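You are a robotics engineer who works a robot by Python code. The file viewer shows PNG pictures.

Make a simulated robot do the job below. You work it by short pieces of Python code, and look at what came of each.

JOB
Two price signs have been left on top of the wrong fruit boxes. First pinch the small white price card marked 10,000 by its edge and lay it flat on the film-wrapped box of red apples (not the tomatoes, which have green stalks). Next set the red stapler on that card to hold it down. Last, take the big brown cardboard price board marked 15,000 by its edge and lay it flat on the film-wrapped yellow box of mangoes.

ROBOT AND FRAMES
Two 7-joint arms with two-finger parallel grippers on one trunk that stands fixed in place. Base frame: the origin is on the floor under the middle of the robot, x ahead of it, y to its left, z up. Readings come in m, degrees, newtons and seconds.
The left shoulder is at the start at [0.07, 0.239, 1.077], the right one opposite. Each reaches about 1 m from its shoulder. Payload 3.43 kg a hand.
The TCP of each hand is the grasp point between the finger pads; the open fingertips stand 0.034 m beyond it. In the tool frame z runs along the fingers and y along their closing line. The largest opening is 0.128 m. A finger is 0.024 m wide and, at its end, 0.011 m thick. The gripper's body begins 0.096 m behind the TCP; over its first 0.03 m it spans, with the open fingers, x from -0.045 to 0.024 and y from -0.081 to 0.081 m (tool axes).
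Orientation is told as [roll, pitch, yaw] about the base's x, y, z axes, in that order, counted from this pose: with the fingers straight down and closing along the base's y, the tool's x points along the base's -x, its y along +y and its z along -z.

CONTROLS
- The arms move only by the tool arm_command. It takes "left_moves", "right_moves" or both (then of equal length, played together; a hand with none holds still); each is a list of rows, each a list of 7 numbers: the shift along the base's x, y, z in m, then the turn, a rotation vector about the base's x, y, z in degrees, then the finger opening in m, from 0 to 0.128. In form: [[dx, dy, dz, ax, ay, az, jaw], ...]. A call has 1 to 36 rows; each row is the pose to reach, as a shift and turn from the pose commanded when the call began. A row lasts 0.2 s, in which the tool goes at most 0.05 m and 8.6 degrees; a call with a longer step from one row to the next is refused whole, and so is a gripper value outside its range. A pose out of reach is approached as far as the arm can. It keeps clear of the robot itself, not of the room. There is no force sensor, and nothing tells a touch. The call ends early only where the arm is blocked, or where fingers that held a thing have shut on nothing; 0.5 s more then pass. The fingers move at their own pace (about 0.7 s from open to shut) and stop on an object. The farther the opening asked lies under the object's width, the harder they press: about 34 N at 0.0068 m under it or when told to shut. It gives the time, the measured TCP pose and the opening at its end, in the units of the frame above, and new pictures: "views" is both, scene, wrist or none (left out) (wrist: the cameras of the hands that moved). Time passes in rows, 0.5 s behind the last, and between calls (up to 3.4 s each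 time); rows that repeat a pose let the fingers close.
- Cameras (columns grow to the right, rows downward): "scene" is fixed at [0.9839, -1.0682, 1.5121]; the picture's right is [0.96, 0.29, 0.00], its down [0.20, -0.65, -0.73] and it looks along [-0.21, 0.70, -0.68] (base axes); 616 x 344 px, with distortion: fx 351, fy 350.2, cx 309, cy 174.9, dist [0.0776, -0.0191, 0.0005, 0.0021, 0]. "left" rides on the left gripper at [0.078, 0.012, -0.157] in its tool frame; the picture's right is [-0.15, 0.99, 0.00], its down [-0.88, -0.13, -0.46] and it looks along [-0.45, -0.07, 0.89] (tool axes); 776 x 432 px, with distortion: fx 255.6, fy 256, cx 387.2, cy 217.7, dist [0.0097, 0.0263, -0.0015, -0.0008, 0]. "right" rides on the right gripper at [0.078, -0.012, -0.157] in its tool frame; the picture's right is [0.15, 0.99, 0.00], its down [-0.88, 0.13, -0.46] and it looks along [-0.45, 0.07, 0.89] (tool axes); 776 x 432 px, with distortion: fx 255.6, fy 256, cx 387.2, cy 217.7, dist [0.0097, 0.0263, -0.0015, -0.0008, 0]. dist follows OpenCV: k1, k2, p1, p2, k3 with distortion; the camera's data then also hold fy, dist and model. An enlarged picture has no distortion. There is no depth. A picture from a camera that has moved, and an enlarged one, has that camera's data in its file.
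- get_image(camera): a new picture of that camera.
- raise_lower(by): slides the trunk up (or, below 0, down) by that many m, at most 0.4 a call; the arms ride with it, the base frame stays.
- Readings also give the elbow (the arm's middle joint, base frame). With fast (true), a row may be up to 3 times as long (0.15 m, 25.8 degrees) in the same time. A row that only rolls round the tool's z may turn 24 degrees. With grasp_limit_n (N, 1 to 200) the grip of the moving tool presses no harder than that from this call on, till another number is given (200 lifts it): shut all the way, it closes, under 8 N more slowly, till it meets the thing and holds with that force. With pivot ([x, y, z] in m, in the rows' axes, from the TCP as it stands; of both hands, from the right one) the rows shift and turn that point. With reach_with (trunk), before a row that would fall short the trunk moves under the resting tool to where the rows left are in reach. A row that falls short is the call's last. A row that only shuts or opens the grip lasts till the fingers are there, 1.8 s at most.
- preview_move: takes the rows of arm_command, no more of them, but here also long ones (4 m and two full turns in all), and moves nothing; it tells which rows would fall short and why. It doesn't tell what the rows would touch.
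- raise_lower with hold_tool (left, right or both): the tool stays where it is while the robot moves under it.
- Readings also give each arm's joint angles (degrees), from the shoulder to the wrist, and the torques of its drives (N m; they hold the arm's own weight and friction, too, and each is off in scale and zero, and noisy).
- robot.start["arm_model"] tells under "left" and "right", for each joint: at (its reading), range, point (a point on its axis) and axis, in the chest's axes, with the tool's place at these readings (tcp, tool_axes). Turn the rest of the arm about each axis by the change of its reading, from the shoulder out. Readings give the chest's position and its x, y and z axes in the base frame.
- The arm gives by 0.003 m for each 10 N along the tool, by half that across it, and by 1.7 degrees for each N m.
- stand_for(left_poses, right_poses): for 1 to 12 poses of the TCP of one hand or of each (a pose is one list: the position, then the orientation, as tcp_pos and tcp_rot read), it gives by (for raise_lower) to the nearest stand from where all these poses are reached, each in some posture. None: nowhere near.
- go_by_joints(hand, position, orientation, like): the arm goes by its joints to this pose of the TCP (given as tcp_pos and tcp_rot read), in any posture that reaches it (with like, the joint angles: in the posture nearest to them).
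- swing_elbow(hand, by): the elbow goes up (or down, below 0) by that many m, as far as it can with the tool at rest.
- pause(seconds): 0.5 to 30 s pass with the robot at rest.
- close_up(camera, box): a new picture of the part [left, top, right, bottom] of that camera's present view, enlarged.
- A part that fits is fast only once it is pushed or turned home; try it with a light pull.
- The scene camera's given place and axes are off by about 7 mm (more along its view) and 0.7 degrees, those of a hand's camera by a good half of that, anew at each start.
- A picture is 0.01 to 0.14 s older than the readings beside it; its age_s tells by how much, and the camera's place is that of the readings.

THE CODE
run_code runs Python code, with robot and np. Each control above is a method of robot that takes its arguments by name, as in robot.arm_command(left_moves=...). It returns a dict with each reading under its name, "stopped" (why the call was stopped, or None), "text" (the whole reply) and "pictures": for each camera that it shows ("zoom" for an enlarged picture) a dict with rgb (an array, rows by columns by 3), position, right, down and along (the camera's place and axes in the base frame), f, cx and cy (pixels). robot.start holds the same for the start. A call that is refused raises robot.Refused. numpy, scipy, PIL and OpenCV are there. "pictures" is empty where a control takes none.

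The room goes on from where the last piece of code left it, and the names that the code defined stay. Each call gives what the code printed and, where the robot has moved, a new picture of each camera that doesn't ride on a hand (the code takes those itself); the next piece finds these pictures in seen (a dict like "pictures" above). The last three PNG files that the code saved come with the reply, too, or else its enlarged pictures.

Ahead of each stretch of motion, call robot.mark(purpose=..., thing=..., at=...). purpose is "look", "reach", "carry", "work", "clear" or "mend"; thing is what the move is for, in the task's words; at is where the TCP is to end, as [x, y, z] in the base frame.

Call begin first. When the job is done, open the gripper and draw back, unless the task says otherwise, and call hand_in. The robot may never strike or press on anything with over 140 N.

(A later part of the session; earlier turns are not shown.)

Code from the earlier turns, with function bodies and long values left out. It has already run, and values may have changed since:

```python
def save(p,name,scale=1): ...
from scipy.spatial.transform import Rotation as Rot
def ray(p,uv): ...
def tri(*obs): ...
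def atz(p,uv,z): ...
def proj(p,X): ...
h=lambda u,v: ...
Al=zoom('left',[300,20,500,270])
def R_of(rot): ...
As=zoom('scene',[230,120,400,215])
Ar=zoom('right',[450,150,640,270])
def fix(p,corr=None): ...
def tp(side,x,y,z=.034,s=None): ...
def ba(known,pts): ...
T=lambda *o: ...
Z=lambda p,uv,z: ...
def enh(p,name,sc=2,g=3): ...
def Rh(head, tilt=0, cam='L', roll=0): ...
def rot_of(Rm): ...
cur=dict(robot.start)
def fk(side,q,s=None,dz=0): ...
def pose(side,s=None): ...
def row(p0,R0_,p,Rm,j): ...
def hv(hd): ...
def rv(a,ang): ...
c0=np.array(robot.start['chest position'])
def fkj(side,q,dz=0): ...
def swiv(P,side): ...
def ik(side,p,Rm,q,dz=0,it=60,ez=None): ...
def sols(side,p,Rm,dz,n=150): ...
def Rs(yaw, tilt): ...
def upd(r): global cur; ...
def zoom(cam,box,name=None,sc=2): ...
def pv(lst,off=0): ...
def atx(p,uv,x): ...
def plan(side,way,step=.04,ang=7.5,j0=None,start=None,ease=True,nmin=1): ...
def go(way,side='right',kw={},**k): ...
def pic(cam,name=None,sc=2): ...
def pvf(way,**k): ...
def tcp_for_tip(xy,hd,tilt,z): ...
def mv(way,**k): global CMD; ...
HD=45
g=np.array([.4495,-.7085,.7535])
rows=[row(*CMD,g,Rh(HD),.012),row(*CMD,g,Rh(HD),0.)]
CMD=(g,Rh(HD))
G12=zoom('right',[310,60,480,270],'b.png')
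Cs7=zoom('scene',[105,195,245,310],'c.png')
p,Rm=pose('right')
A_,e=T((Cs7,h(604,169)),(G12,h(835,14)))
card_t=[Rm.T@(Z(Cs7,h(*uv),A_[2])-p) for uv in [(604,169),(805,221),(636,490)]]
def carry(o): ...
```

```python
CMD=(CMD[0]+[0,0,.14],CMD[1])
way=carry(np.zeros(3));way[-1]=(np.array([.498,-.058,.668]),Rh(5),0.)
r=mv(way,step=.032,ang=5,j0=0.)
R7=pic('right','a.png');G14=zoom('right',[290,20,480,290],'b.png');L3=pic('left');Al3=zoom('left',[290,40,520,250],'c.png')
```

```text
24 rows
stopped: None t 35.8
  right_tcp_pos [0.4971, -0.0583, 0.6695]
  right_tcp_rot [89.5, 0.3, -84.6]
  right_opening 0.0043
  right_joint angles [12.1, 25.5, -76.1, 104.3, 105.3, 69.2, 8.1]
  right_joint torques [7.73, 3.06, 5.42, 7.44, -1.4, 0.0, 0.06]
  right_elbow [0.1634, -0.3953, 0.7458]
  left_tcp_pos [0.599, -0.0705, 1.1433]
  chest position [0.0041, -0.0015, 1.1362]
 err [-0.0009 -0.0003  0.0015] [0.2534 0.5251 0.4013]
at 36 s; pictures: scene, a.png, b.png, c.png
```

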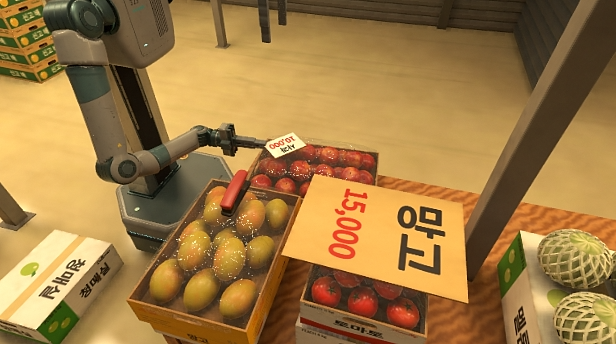

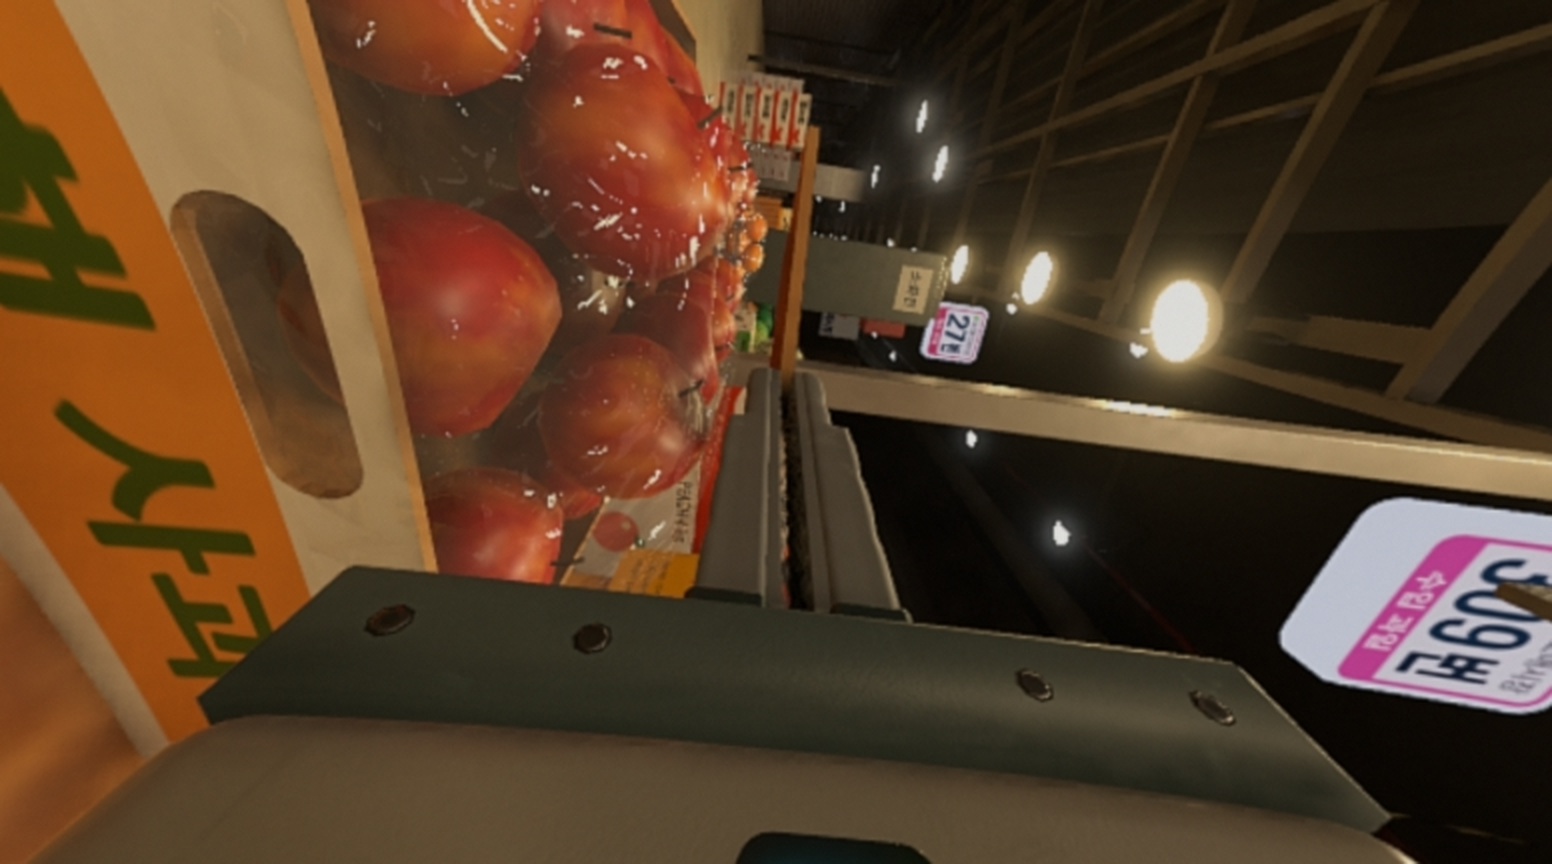

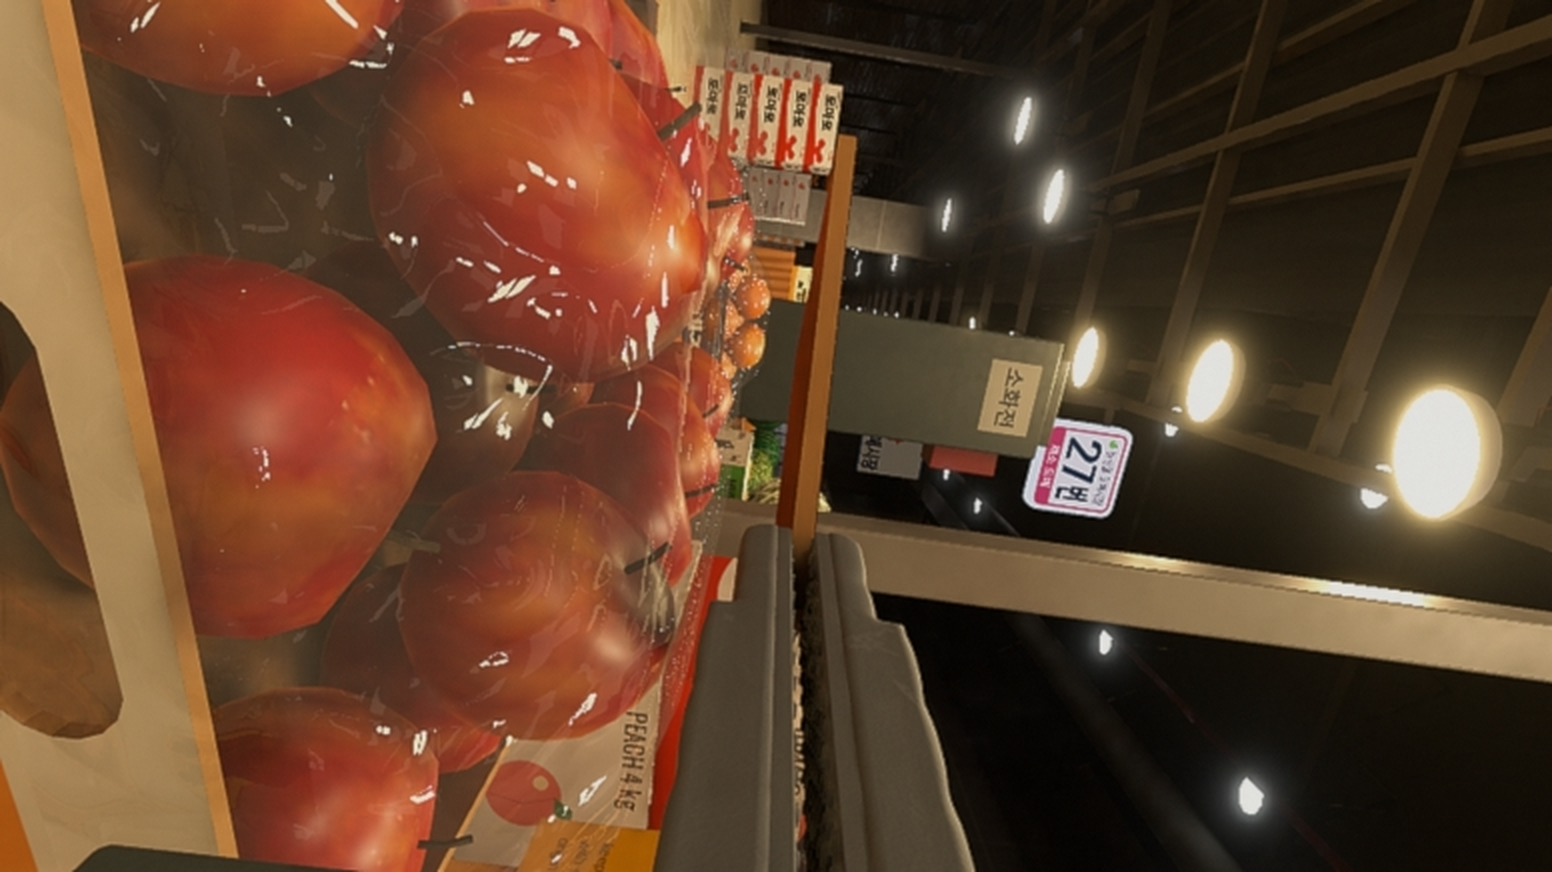

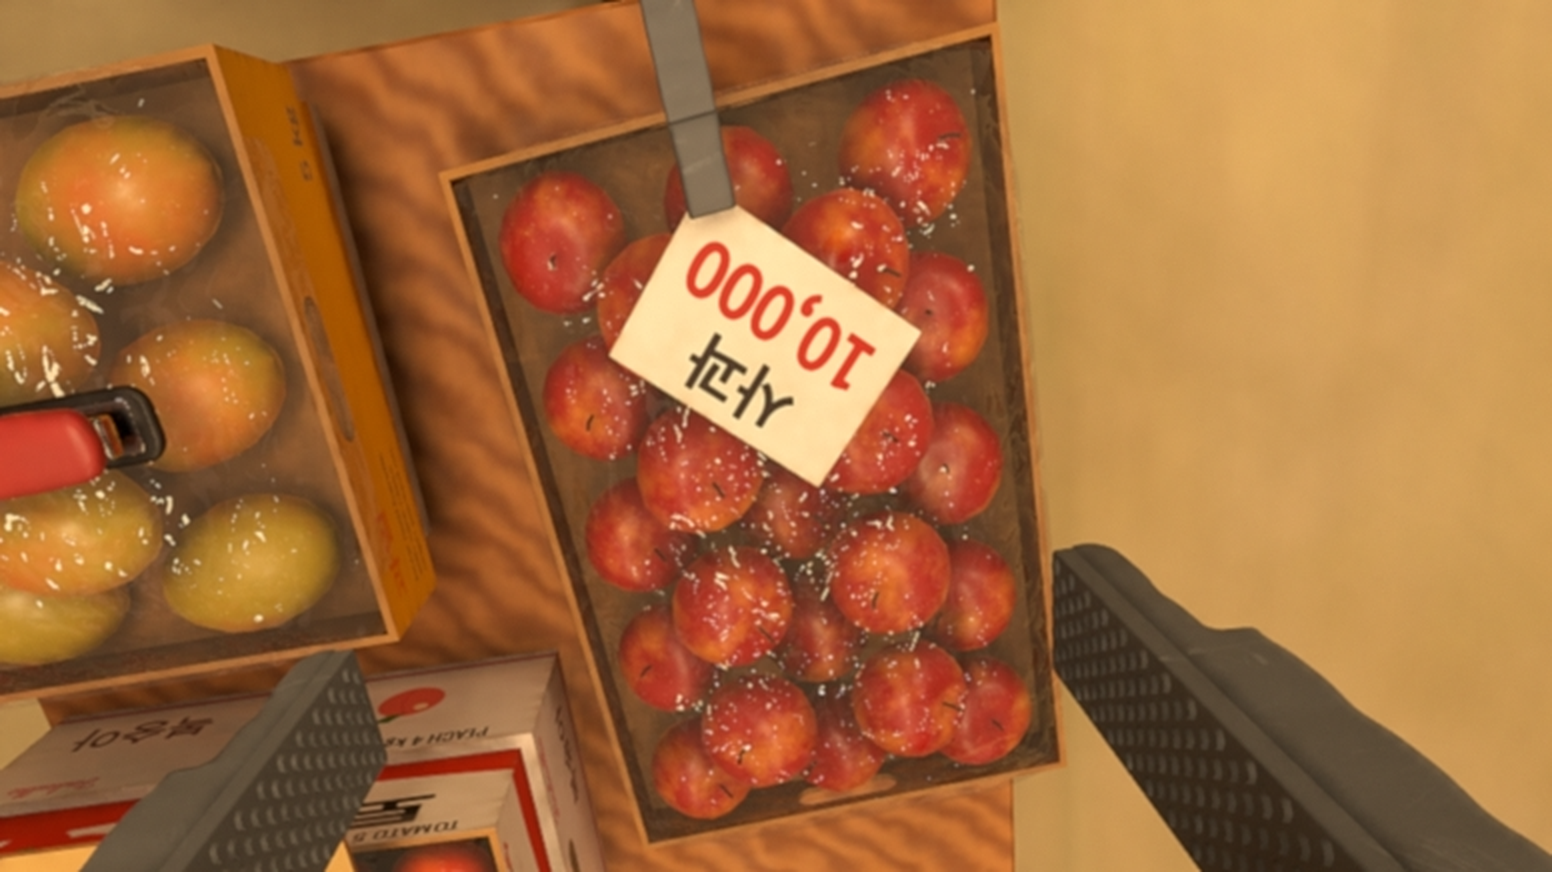

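```python
G15=zoom('right',[310,130,420,290]);enh(G15,'a.png',g=2)
G16=zoom('right',[320,0,420,130]);enh(G16,'b.png',g=2)
print(fix(G14)['position'])
for uv in [(722,520),(705,580),(690,660),(740,50),(745,250)]:
    o,d=ray(fix(G14),h(*uv));print(uv,[o+d*t for t in (.25,.3,.35,.4,.5)])
print('stalk',T((As,h(410,145)),(Al,h(915,303)),(Ar,h(1035,678)),(R7,h(631,34))))
print('stalk2',T((As,h(559,168)),(Al,h(912,456)),(G14,h(700,104))))
for nm,p,uv in [('apple +y from S',As,h(650,137)),('apple +y from R',Ar,h(1150,665)),('apple -x from S',As,h(222,205))]:
    print(nm,[Z(p,uv,z) for z in (.64,.62,.60,.58)])
```

```text
[0.3408 0.0059 0.6574]
(722, 520) [array([ 0.5825, -0.0573,  0.6485]), array([ 0.6309, -0.0699,  0.6467]), array([ 0.6792, -0.0826,  0.645 ]), array([ 0.7276, -0.0952,  0.6432]), array([ 0.8242, -0.1205,  0.6396])]
(705, 580) [array([ 0.5772, -0.0747,  0.6458]), array([ 0.6245, -0.0908,  0.6434]), array([ 0.6717, -0.1069,  0.6411]), array([ 0.719 , -0.123 ,  0.6388]), array([ 0.8136, -0.1552,  0.6341])]
(690, 660) [array([ 0.5682, -0.0971,  0.6444]), array([ 0.6137, -0.1177,  0.6418]), array([ 0.6592, -0.1382,  0.6392]), array([ 0.7047, -0.1588,  0.6366]), array([ 0.7957, -0.2   ,  0.6314])]
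(740, 50) [array([0.5843, 0.0595, 0.6397]), array([0.633 , 0.0702, 0.6361]), array([0.6817, 0.081 , 0.6326]), array([0.7304, 0.0917, 0.629 ]), array([0.8278, 0.1132, 0.6219])]
(745, 250) [array([0.5903, 0.0158, 0.646 ]), array([0.6402, 0.0178, 0.6438]), array([0.6902, 0.0198, 0.6415]), array([0.7401, 0.0218, 0.6392]), array([0.8399, 0.0258, 0.6346])]
stalk (array([0.5783, 0.059 , 0.6091]), [0.0113, 0.009, 0.0102, 0.0136])
stalk2 (array([0.6679, 0.0512, 0.6252]), [0.0052, 0.0124, 0.0101])
apple +y from S [array([0.7096, 0.0811, 0.64  ]), array([0.7034, 0.1073, 0.62  ]), array([0.6971, 0.1335, 0.6   ]), array([0.6908, 0.1596, 0.58  ])]
apple +y from R [array([0.563 , 0.0716, 0.64  ]), array([0.573 , 0.0921, 0.62  ]), array([0.5829, 0.1127, 0.6   ]), array([0.5929, 0.1333, 0.58  ])]
apple -x from S [array([ 0.5014, -0.047 ,  0.64  ]), array([ 0.4903, -0.0238,  0.62  ]), array([ 0.4792, -0.0006,  0.6   ]), array([0.4682, 0.0226, 0.58  ])]
at 36 s; pictures: a.png, b.png
```

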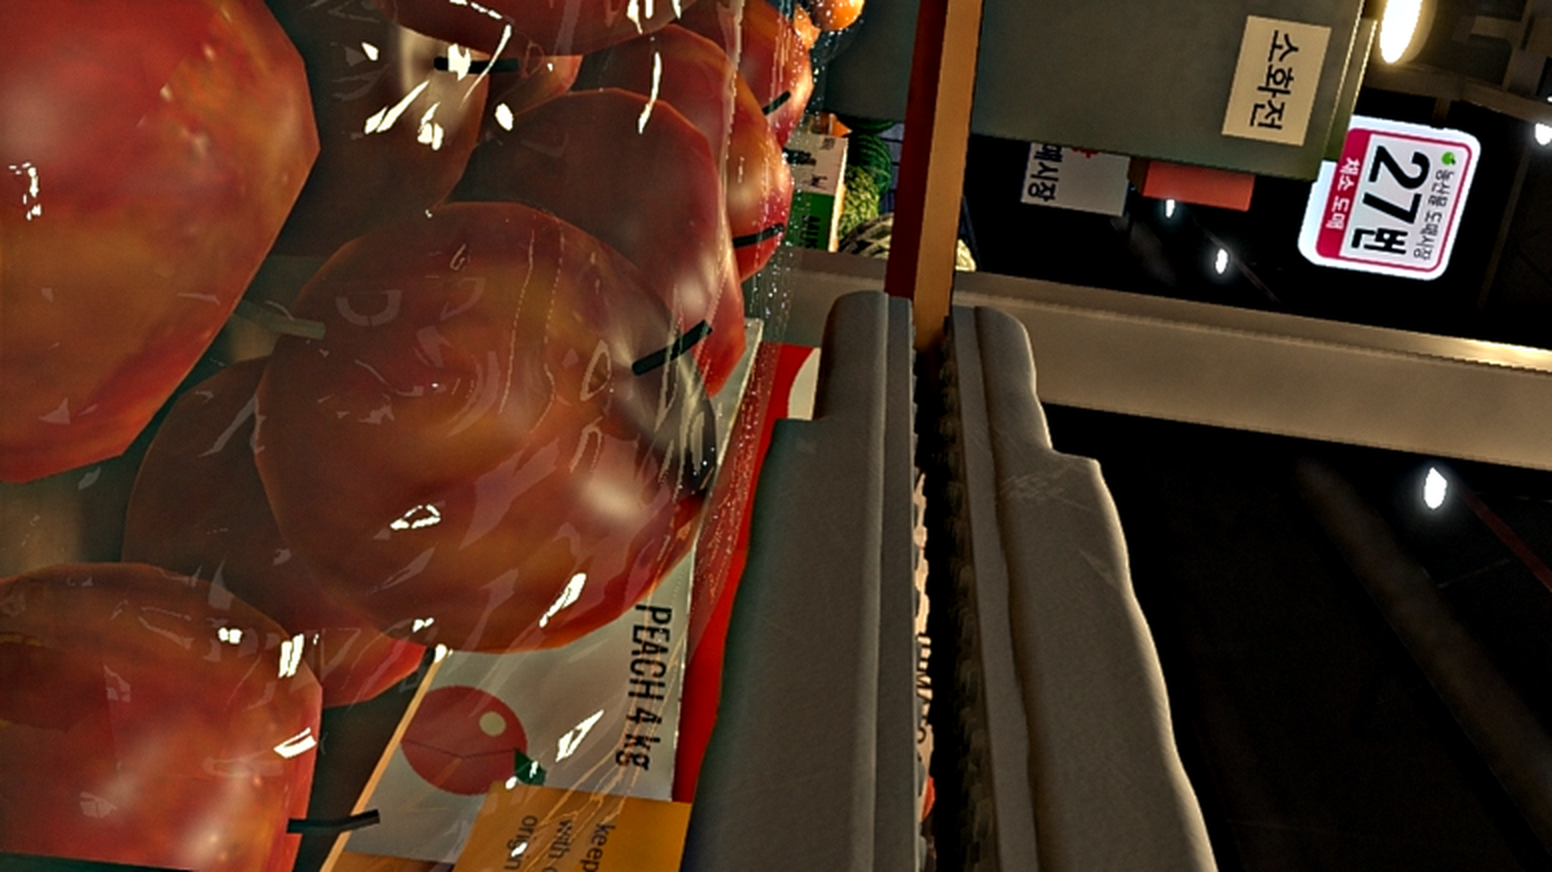

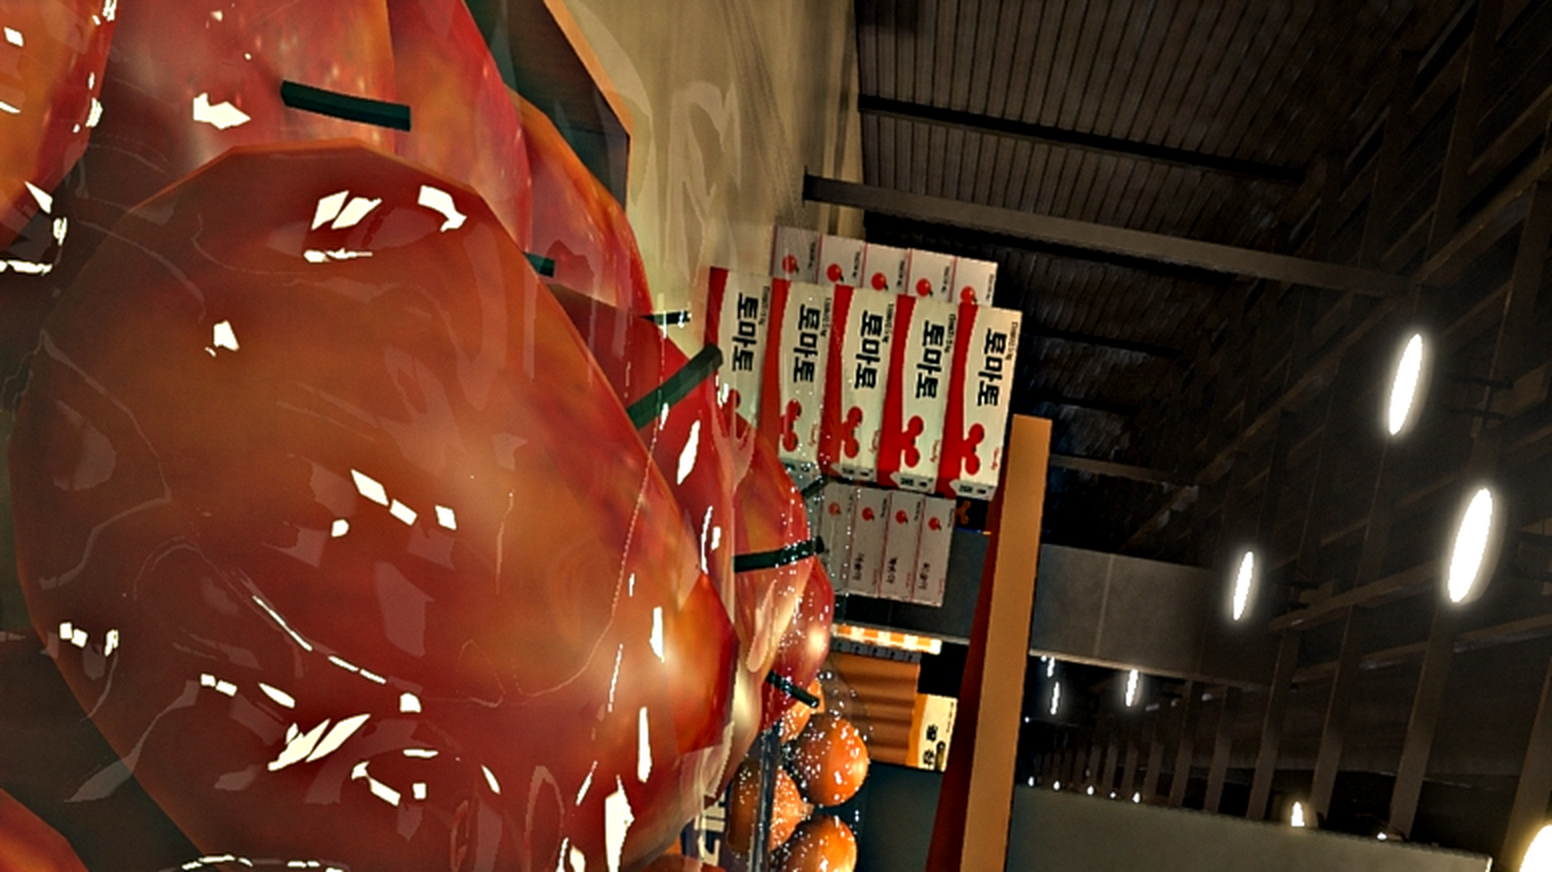

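```python
r=mv([(np.array([.498,-.058,.643]),Rh(5),0.)],step=.007,j0=0.)
G17=zoom('right',[310,40,460,270],'b.png')
```

```text
5 rows
stopped: None t 37.4
  right_tcp_pos [0.4969, -0.0602, 0.644]
  right_tcp_rot [89.5, 0.3, -84.6]
  right_opening 0.0043
  right_joint angles [12.2, 24.7, -77.2, 99.5, 103.5, 69.1, 12.4]
  right_joint torques [7.53, 1.0, 5.35, 7.42, -1.42, 0.06, -0.03]
  right_elbow [0.1625, -0.3888, 0.7438]
  left_tcp_pos [0.599, -0.0705, 1.1433]
  chest position [0.0041, -0.0015, 1.1366]
 err [-0.0011 -0.0022  0.001 ] [0.2534 0.5251 0.4013]
at 37 s; pictures: scene, b.png
```

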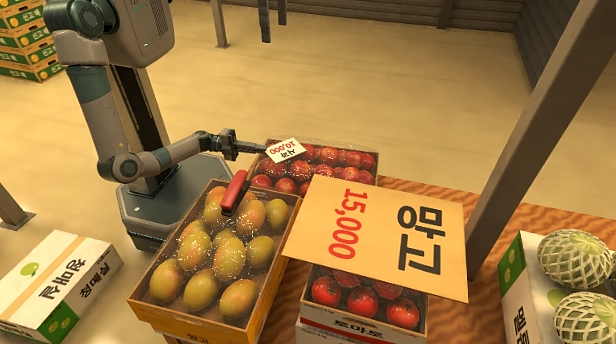

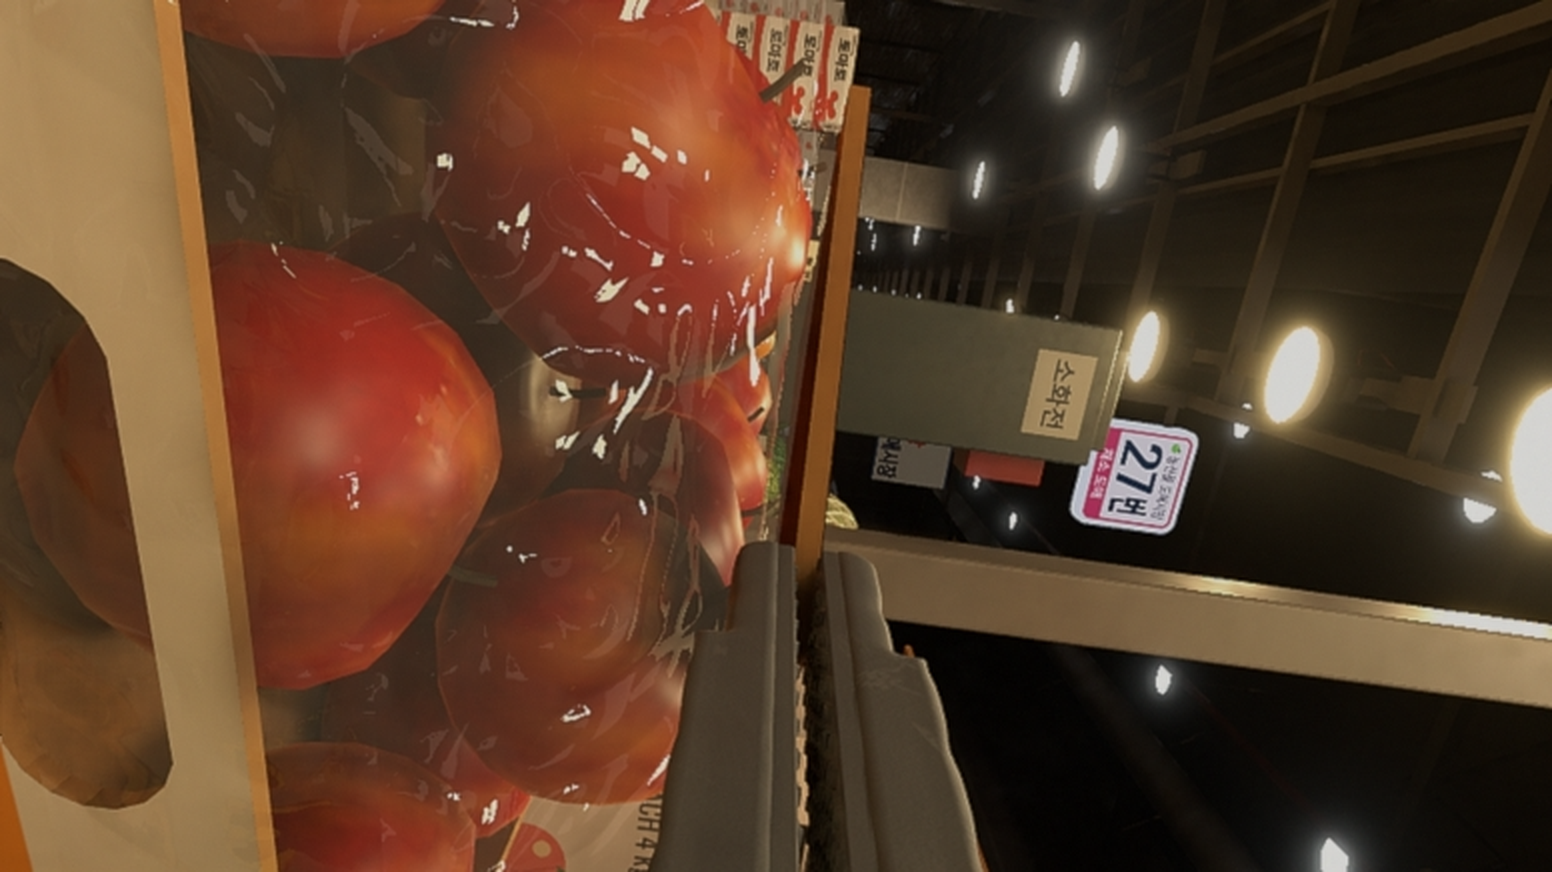

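```python
e_=CMD[0]-.035*hv(5)
robot.mark(purpose='clear',thing='small white price card marked 10,000',at=e_.tolist())
rows=[row(*CMD,CMD[0],CMD[1],.015)]+plan('right',[(e_,Rh(5),.015)],start=CMD,step=.011,j0=.015)
print(robot.preview_move(right_moves=rows)['text'])
r=upd(robot.arm_command(right_moves=rows));CMD=(e_,Rh(5))
G18=zoom('right',[310,40,460,270],'a.png');Al4=zoom('left',[170,40,480,230],'b.png');As4=zoom('scene',[195,120,345,225],'c.png')
```

```text
every row is in reach
stopped: None t 39.1
  right_tcp_pos [0.4642, -0.0618, 0.6431]
  right_tcp_rot [89.8, -0.1, -84.9]
  right_opening 0.0148
  right_joint angles [8.9, 25.5, -77.8, 101.7, 100.4, 71.1, 11.7]
  right_joint torques [5.67, 2.4, 3.78, 7.8, -1.62, 0.19, 0.05]
  right_elbow [0.1409, -0.3966, 0.7413]
  left_tcp_pos [0.599, -0.0705, 1.1434]
  chest position [0.004, -0.0015, 1.1366]
at 39 s; pictures: scene, a.png, b.png, c.png
```

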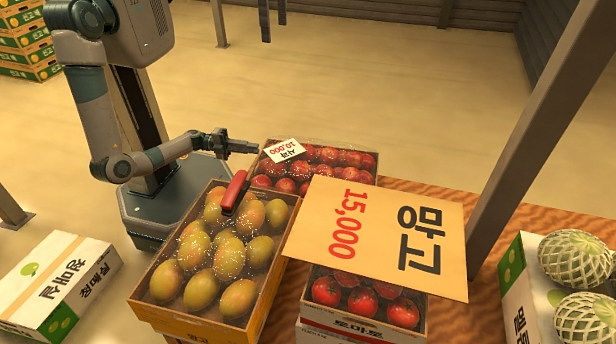

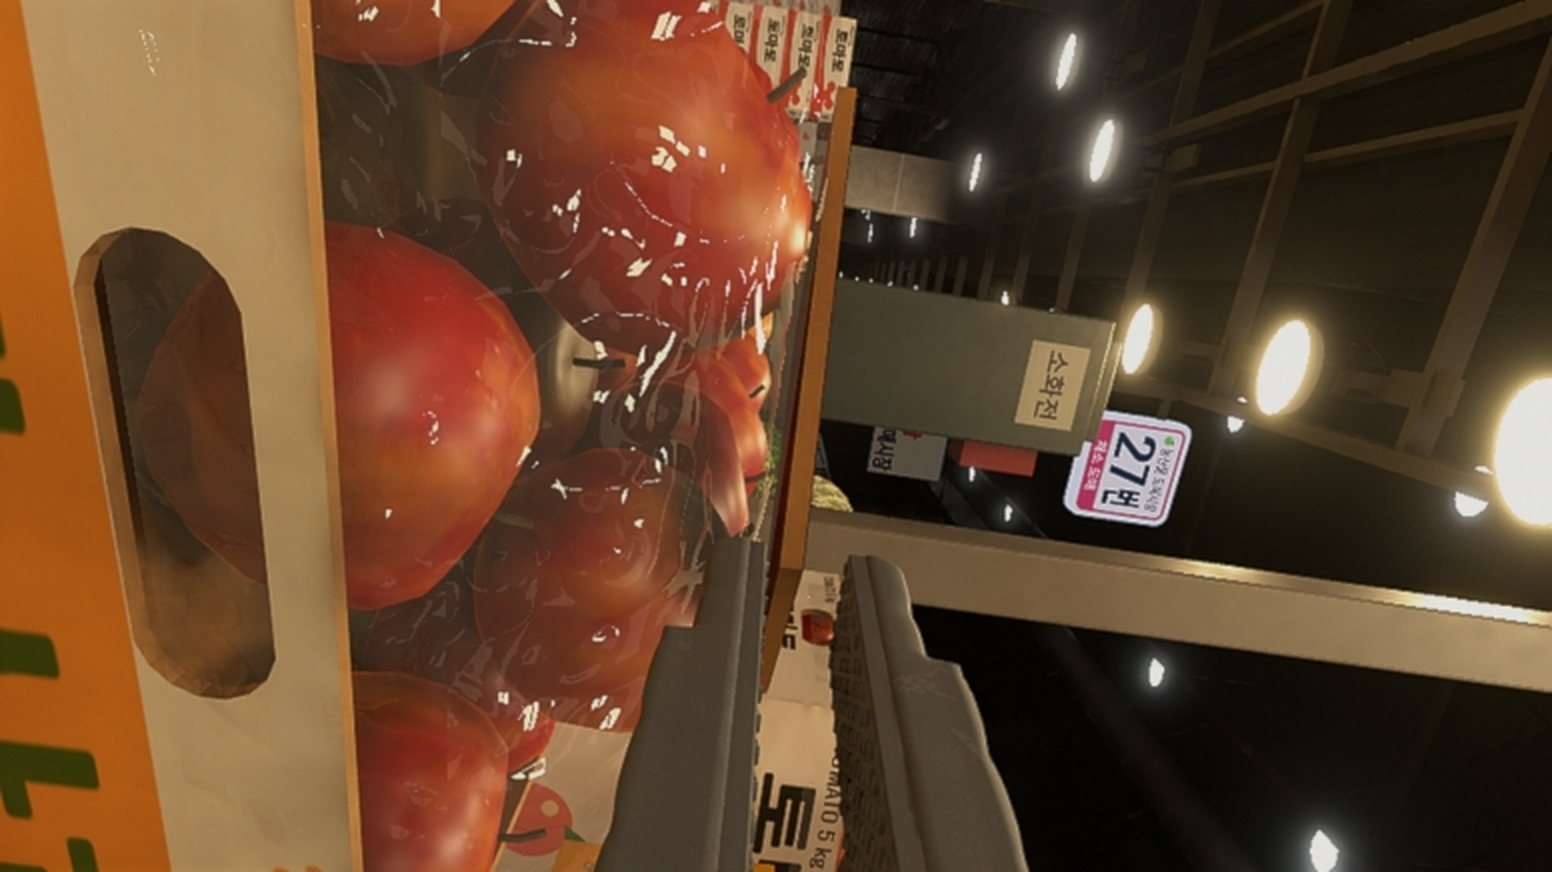

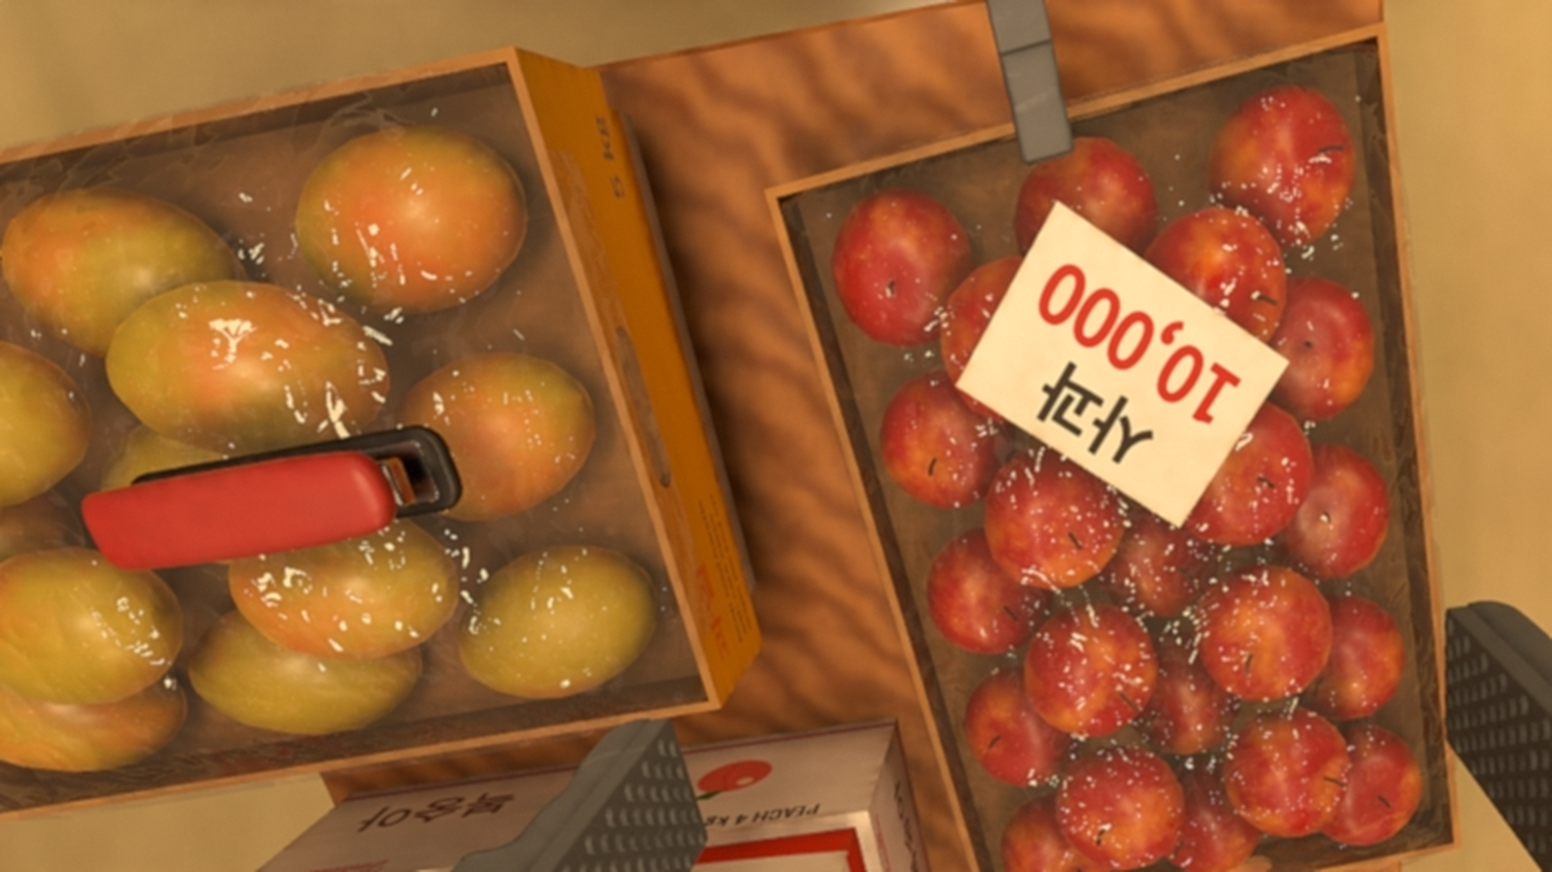

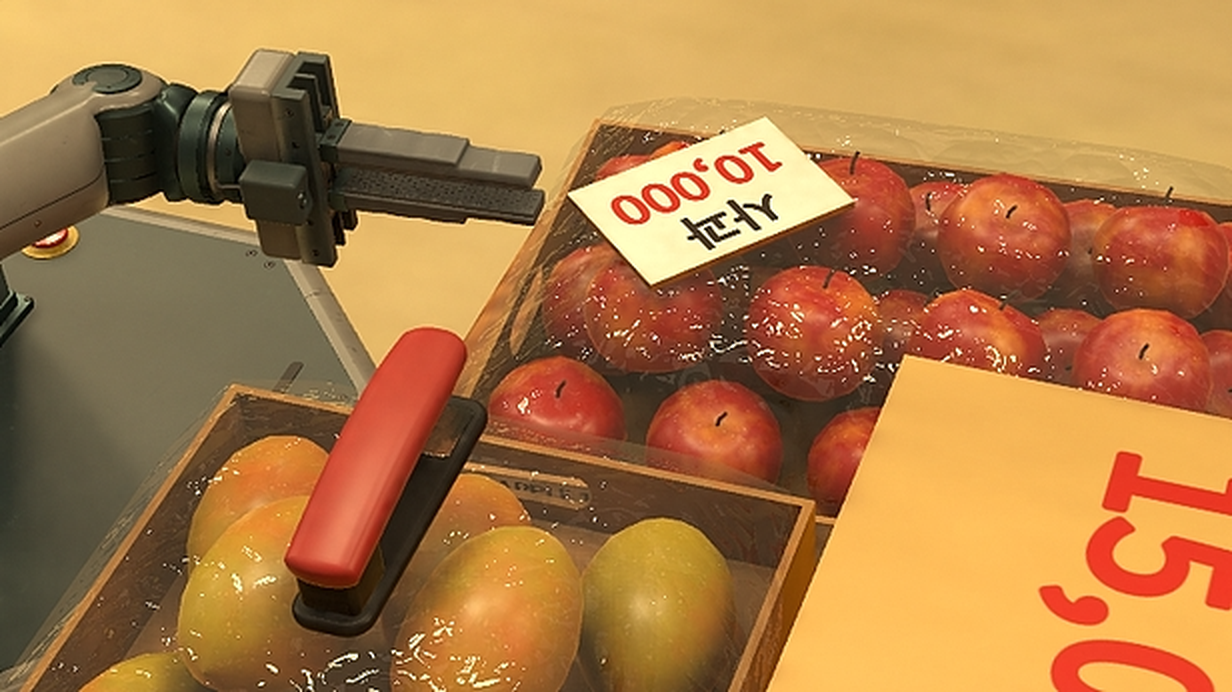

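```python
cA=T((As4,h(765,116)),(Al4,h(1290,362)),(G18,h(857,89)));cB=T((As4,h(855,201)),(Al4,h(1180,527)));cC=T((As4,h(651,285)),(Al4,h(955,385)));cD=T((As4,h(568,193)),(Al4,h(1057,201)),(G18,h(803,570)))
for c in (cA,cB,cC,cD): print(c)
cc=np.mean([c[0] for c in (cA,cB,cC,cD)],0);ax=(cA[0]-cD[0]+cB[0]-cC[0]);cyaw=np.degrees(np.arctan2(ax[1],ax[0]));print(cc,cyaw)
print('base L',[Z(Al4,h(*uv),.750) for uv in [(155,471),(412,425),(400,519),(443,510),(452,465)]])
print('base S',[Z(As4,h(*uv),.750) for uv in [(375,620),(487,424),(330,633)]])
print('red front',T((Al4,h(360,490)),(As4,h(437,340))),'red back',T((Al4,h(105,530)),(As4,h(323,562))))
print('M1',Z(Al4,h(516,46),.667),'M2',Z(Al4,h(719,709),.667))
def sway(t=90):
    return [(np.array([.465,-.09,.76]),Rh(4,20),.03),(np.array([.52,-.25,.88]),Rh(2,60),.07),(np.array([.582,-.42,.87]),Rh(1,t),.07)]
for up in (0,.06,.12):
    o=np.array([0,0,-up])
    w=[(p+o,R_,j) for p,R_,j in sway()]
    print(up,pvf(w,start=CMD,step=.04,ang=7))
    w2=w+[(np.array([.582,-.42,.79])+o,Rh(1,90),.07),(np.array([.582,-.42,.83])+o,Rh(1,90),.07),(np.array([.60,-.2,.8])+o,Rh(-25,90),.07),(np.array([.61,-.035,.69])+o,Rh(-40,90),.07)]
    rows=plan('right',w,start=CMD,step=.04,ang=7)+[row(*CMD,p,R_,j) for p,R_,j in w2[3:]]
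    print(robot.preview_move(right_moves=rows)['text'])
q=np.array(cur['right_joint angles']);dz=cur['chest position'][2]-c0[2]
def sim(way,q,dz,start,every=3):
    rows=plan('right',way,start=start,step=.03,ang=5)
    for i,rw in enumerate(rows):
        p=start[0]+rw[:3];Rm=Rot.from_rotvec(np.radians(rw[3:6])).as_matrix()@start[1]
        r=ik('right',p,Rm,q,dz)
        if not r: print('fail',p);continue
        q=r[0]
        if i%every==0 or i==len(rows)-1: print(np.round(p,2),np.round(q),'el',np.round(r[1][3],2),'wr',np.round(r[1][5],2))
    return q
qq=sim(sway()+[(np.array([.582,-.42,.79]),Rh(1,90),.07),(np.array([.60,-.2,.8]),Rh(-25,90),.07),(np.array([.61,-.035,.69]),Rh(-40,90),.07),(np.array([.61,-.04,.78]),Rh(-40,85),.07),(np.array([.7,-.2,.84]),Rh(-37,30),.07),(np.array([.75,-.27,.795]),Rh(-35,0),.07),(np.array([.81,-.31,.795]),Rh(-35,0),.07)],q,dz,CMD)
```

```text
(array([0.6055, 0.0497, 0.6449]), [0.0011, 0.0017, 0.0024])
(array([ 0.6819, -0.0131,  0.6441]), [0.0001, 0.0001])
(array([ 0.5917, -0.121 ,  0.6441]), [0.0001, 0.0001])
(array([ 0.5153, -0.0571,  0.6444]), [0.0007, 0.0009, 0.0015])
[ 0.5986 -0.0354  0.6444] 49.95577690806319
base L [array([ 0.5632, -0.4723,  0.75  ]), array([ 0.5612, -0.3506,  0.75  ]), array([ 0.5997, -0.3721,  0.75  ]), array([ 0.5987, -0.3511,  0.75  ]), array([ 0.5803, -0.3396,  0.75  ])]
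base S [array([ 0.602 , -0.4783,  0.75  ]), array([ 0.6003, -0.352 ,  0.75  ]), array([ 0.5867, -0.4906,  0.75  ])]
red front (array([ 0.5803, -0.3542,  0.7998]), [0.0017, 0.0017]) red back (array([ 0.582 , -0.4801,  0.7826]), [0.0014, 0.0014])
M1 [ 0.4192 -0.2861  0.667 ] M2 [ 0.7404 -0.2832  0.667 ]
0 (14, 'right hand would fall short: row 5, 6, 7, 8, 9, 10, 11, 12, 13, 14 (row 5: joint 4 at its end (1 is at the shoulder); short by 0.004 m and 1.0 degrees; another posture of the arm reaches the last pose; with reach_with the robot looks for a place from which the rows are in reach)')
right hand would fall short: row 5, 6, 7, 8, 9, 10, 11, 12, 13, 14, 15, 16, 17, 18 (row 5: joint 4 at its end (1 is at the shoulder); short by 0.004 m and 1.0 degrees; another posture of the arm reaches the last pose; with reach_with the robot looks for a place from which the rows are in reach)
0.06 (14, 'right hand would fall short: row 6, 7, 8, 9, 10, 11, 12, 13, 14 (row 6: joint 5 at its end (1 is at the shoulder); short by 0.016 m and 3.0 degrees; another posture of the arm reaches the last pose; with reach_with the robot looks for a place from which the rows are in reach)')
right hand would fall short: row 6, 7, 8, 9, 10, 11, 12, 13, 14, 15, 16, 17, 18 (row 6: joint 5 at its end (1 is at the shoulder); short by 0.016 m and 3.0 degrees; another posture of the arm reaches the last pose; with reach_with the robot looks for a place from which the rows are in reach)
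0.12 (15, 'right hand would fall short: row 7, 8, 9, 10, 11, 12, 13, 14, 15 (row 7: joint 5 at its end (1 is at the shoulder); short by 0.025 m and 4.0 degrees; another posture of the arm reaches the last pose; with reach_with the robot looks for a place from which the rows are in reach)')
right hand would fall short: row 7, 8, 9, 10, 11, 12, 13, 14, 15, 16, 17, 18, 19 (row 7: joint 5 at its end (1 is at the shoulder); short by 0.025 m and 4.0 degrees; another posture of the arm reaches the last pose; with reach_with the robot looks for a place from which the rows are in reach)
[ 0.46 -0.06  0.66] [  9.  26. -77. 105. 104.  71.   8.] el [ 0.14 -0.4   0.74] wr [ 0.23 -0.08  0.66]
[ 0.46 -0.08  0.73] [ 10.  29. -72. 126. 126.  76. -14.] el [ 0.15 -0.42  0.76] wr [ 0.24 -0.1   0.79]
[ 0.47 -0.11  0.79] [ 15.  30. -65. 140. 149.  90. -29.] el [ 0.19 -0.43  0.77] wr [ 0.26 -0.12  0.89]
fail [ 0.4768 -0.1338  0.82  ]
fail [ 0.4828 -0.1506  0.8357]
fail [ 0.4896 -0.1688  0.8498]
fail [ 0.4969 -0.1879  0.8618]
fail [ 0.5044 -0.2076  0.8712]
fail [ 0.5118 -0.2275  0.8774]
fail [ 0.5191 -0.2473  0.88  ]
fail [ 0.5271 -0.2698  0.8799]
fail [ 0.5373 -0.2981  0.8794]
fail [ 0.5486 -0.3292  0.8786]
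fail [ 0.5599 -0.3599  0.8773]
[ 0.58 -0.42  0.87] [  64.  -18.   59.  102.  113.  115. -163.] el [ 0.45 -0.13  0.97] wr [ 0.57 -0.42  1.11]
[ 0.58 -0.42  0.8 ] [  59.  -18.   62.   99.  118.  109. -159.] el [ 0.43 -0.13  0.94] wr [ 0.58 -0.42  1.03]
[ 0.58 -0.39  0.79] [  59.  -22.   63.  100.  117.  107. -150.] el [ 0.43 -0.1   0.94] wr [ 0.58 -0.39  1.03]
fail [ 0.5867 -0.3652  0.7933]
fail [ 0.5893 -0.3352  0.795 ]
fail [ 0.592  -0.3026  0.7967]
fail [ 0.5947 -0.2695  0.7982]
fail [ 0.5972 -0.238   0.7993]
fail [ 0.5993 -0.2102  0.7999]
fail [ 0.6009 -0.1864  0.7984]
fail [ 0.6026 -0.1603  0.7888]
fail [ 0.6043 -0.1327  0.7729]
fail [ 0.6059 -0.1054  0.7533]
fail [ 0.6074 -0.0803  0.7326]
fail [ 0.6086 -0.0591  0.7136]
fail [ 0.6095 -0.0436  0.6987]
fail [ 0.61   -0.0357  0.6907]
fail [ 0.61   -0.0352  0.6965]
fail [ 0.61   -0.0363  0.7249]
fail [ 0.61   -0.038   0.7592]
fail [ 0.61   -0.04    0.7802]
fail [ 0.611  -0.0438  0.7887]
fail [ 0.6139 -0.0504  0.7966]
fail [ 0.6183 -0.0595  0.8039]
fail [ 0.6241 -0.0706  0.8105]
[ 0.64 -0.1   0.82] [ 30. -21. -13. 103. 140. 112. -55.] el [ 0.29 -0.08  0.81] wr [ 0.55 -0.02  1.03]
[ 0.67 -0.14  0.83] [ 28. -15. -15. 105. 138. 104. -55.] el [ 0.29 -0.12  0.79] wr [ 0.54 -0.05  1.01]
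[ 0.69 -0.19  0.84] [ 26.  -9. -18. 105. 136.  93. -52.] el [ 0.28 -0.16  0.77] wr [ 0.54 -0.07  0.97]
[ 0.71 -0.22  0.83] [ 23.  -3. -20. 103. 132.  81. -44.] el [ 0.27 -0.2   0.76] wr [ 0.54 -0.09  0.92]
[ 0.73 -0.24  0.81] [ 20.   2. -23.  95. 122.  68. -30.] el [ 0.25 -0.24  0.75] wr [ 0.54 -0.11  0.85]
[ 0.76 -0.28  0.8 ] [ 22.   6. -24.  85. 112.  60. -15.] el [ 0.26 -0.27  0.75] wr [ 0.56 -0.14  0.8 ]
[ 0.81 -0.31  0.8 ] [ 28.   7. -23.  75. 113.  56. -11.] el [ 0.3  -0.28  0.77] wr [ 0.62 -0.17  0.8 ]
at 39 s; pictures: scene
```

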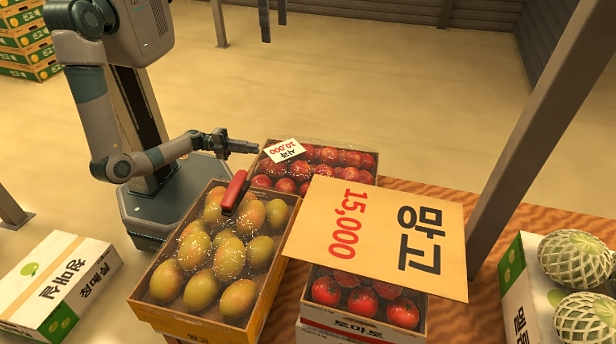

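```python
def Rz(a): return Rot.from_euler('z',a,degrees=True).as_matrix()
LC=pose('left')
for tilt in (40,44,48,52):
    Rg=Rz(1)@Rs(90,tilt);Rp=Rz(-41)@Rg
    g=np.array([.5815,-.412,.783])
    way=[(g-.04*Rg[:,2]+[0,0,.06],Rg,.07),(g,Rg,.07)]
    rows=plan('left',way,start=LC,step=.04,ang=7.5)
    rows+=[row(*LC,g+[0,.02,.04],Rg,.07),row(*LC,[.6,-.2,.81],Rz(-20)@Rg,.07),row(*LC,[.61,-.03,.72],Rp,.07),row(*LC,[.61,-.03,.683],Rp,.07),row(*LC,[.64,.01,.8],Rp,.07),row(*LC,[.55,.25,.9],Rp,.07)]
    print(tilt,Rg[:,0],len(rows),robot.preview_move(left_moves=rows)['text'])
    q=cur['left_joint angles']
    for rw in rows:
        r=ik('left',LC[0]+rw[:3],Rot.from_rotvec(np.radians(rw[3:6])).as_matrix()@LC[1],q,dz)
        if r:
            q=r[0]
            if rw in rows[-7:]: print('   ',np.round(q),np.round(r[1][3],2),np.round(r[1][5],2))
        else: print('   fail')
```

```text
40 [ 0.0134 -0.7659  0.6428] 22 every row is in reach
   fail
    [ 73. -19. -85.  54. -96.  51. -22.] [0.45 0.07 1.02] [ 0.58 -0.24  1.  ]
    [ 71.   4. -81.  70. -81.  63. -52.] [0.48 0.23 1.  ] [ 0.65 -0.06  0.99]
    [ 65.  13. -80.  60. -72.  79. -91.] [0.46 0.31 0.96] [0.71 0.09 0.9 ]
    [ 63.  11. -81.  55. -73.  78. -95.] [0.45 0.29 0.95] [0.71 0.09 0.86]
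    [ 71.  17. -78.  61. -69.  86. -90.] [0.47 0.33 1.01] [0.74 0.13 0.98]
    [ 73.  50. -72.  89. -61.  95. -89.] [0.36 0.55 1.06] [0.65 0.37 1.08]
44 [ 0.0126 -0.7192  0.6947] 22 every row is in reach
    [ 67. -22. -84.  47. -95.  46. -29.] [0.43 0.05 0.99] [ 0.58 -0.25  0.95]
    [ 71. -17. -84.  57. -96.  47. -22.] [0.45 0.08 1.01] [ 0.58 -0.23  0.99]
    [ 69.   4. -79.  69. -78.  62. -55.] [0.47 0.24 0.99] [ 0.65 -0.05  0.98]
    [ 64.  12. -78.  57. -70.  81. -94.] [0.45 0.3  0.96] [0.72 0.1  0.89]
    [ 62.  10. -78.  51. -71.  80. -98.] [0.45 0.28 0.94] [0.72 0.1  0.85]
    [ 70.  16. -76.  57. -67.  88. -92.] [0.47 0.33 1.  ] [0.75 0.14 0.97]
    [ 71.  49. -70.  87. -58.  97. -90.] [0.36 0.54 1.05] [0.66 0.38 1.07]
48 [ 0.0117 -0.669   0.7431] 22 every row is in reach
    [ 65. -20. -83.  49. -95.  43. -31.] [0.43 0.06 0.98] [ 0.58 -0.24  0.94]
    [ 69. -15. -83.  59. -96.  44. -24.] [0.45 0.1  1.  ] [ 0.58 -0.22  0.98]
    [ 67.   5. -77.  69. -76.  61. -58.] [0.47 0.25 0.97] [ 0.66 -0.03  0.97]
    [ 63.  12. -76.  53. -68.  83. -97.] [0.45 0.29 0.95] [0.72 0.1  0.88]
    [  61.    9.  -76.   47.  -69.   83. -102.] [0.45 0.28 0.93] [0.72 0.1  0.84]
    [ 69.  15. -74.  54. -65.  90. -95.] [0.47 0.32 0.99] [0.75 0.14 0.96]
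    [ 69.  48. -68.  84. -56.  99. -92.] [0.36 0.54 1.04] [0.66 0.38 1.06]
52 [ 0.0107 -0.6156  0.788 ] 22 every row is in reach
    [ 63. -18. -81.  51. -94.  40. -34.] [0.43 0.07 0.96] [ 0.58 -0.23  0.93]
    [ 67. -14. -81.  60. -96.  42. -26.] [0.45 0.11 0.98] [ 0.58 -0.21  0.97]
    [ 65.   6. -75.  68. -74.  61. -61.] [0.46 0.25 0.96] [ 0.66 -0.02  0.96]
    [  62.   10.  -74.   49.  -66.   86. -100.] [0.45 0.29 0.94] [0.73 0.11 0.87]
    [  60.    8.  -74.   41.  -66.   86. -106.] [0.45 0.27 0.93] [0.73 0.11 0.83]
    [ 68.  14. -72.  50. -63.  92. -97.] [0.46 0.31 0.99] [0.76 0.15 0.95]
    [ 67.  47. -66.  81. -54. 101. -93.] [0.36 0.53 1.03] [0.67 0.39 1.05]
at 39 s; pictures: scene
```

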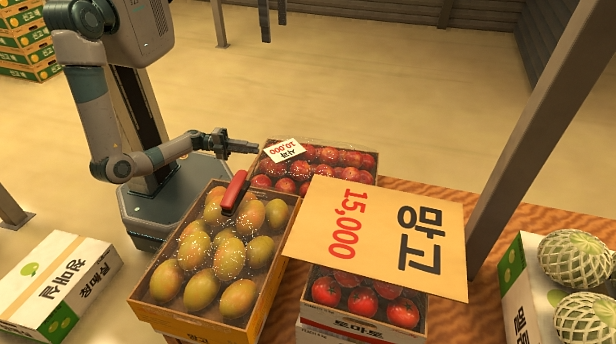

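```python
def upd(r):
    global cur
    cur={**cur,**{k:v for k,v in r.items() if k!='pictures'}}
    print('stopped:',r['stopped'],'t',r.get('time'))
    for s_ in ('right','left'):
        print(' ',s_,*[r.get(s_+k) for k in ('_tcp_pos','_tcp_rot','_opening','_joint angles','_joint torques','_elbow')])
    print('  chest',r.get('chest position'))
    for c,p in r['pictures'].items(): p['cam']=c
    return r
def mvl(way,**k):
    global LC
    r=go(way,side='left',start=LC,**k)
    if r is not None: LC=(np.array(way[-1][0],float),way[-1][1]) if not r['stopped'] else pose('left')
    return r
Rg=Rz(1)@Rs(90,44);gS=np.array([.5815,-.417,.790])
robot.mark(purpose='reach',thing='red stapler',at=gS.tolist())
r=mvl([(gS+[0,.025,.06],Rg,.07)],step=.04,ang=7.5)
L5=pic('left','a.png');Sl2=zoom('left',[290,90,490,290],'b.png');Ss2=zoom('scene',[180,130,300,230],'c.png')
```

```text
14 rows
stopped: None t 43.4
  right [0.4642, -0.0619, 0.643] [89.8, -0.1, -85.0] 0.0148 [8.9, 25.5, -77.8, 101.8, 100.4, 71.1, 11.6] [6.0, 2.41, 4.17, 7.78, -1.47, 0.12, 0.04] [0.1409, -0.3966, 0.7413]
  left [0.5799, -0.39, 0.8503] [0.0, 43.8, 91.0] 0.0687 [78.2, -15.3, -91.5, 61.1, -88.7, 43.2, -17.8] [34.64, -3.03, 9.65, -0.88, 0.18, -1.21, 0.04] [0.4646, 0.0963, 1.0506]
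  chest [0.0034, -0.0016, 1.1358]
 err [-0.0016  0.002   0.0003] [0.2    0.0035 0.    ]
at 43 s; pictures: scene, a.png, b.png, c.png
```

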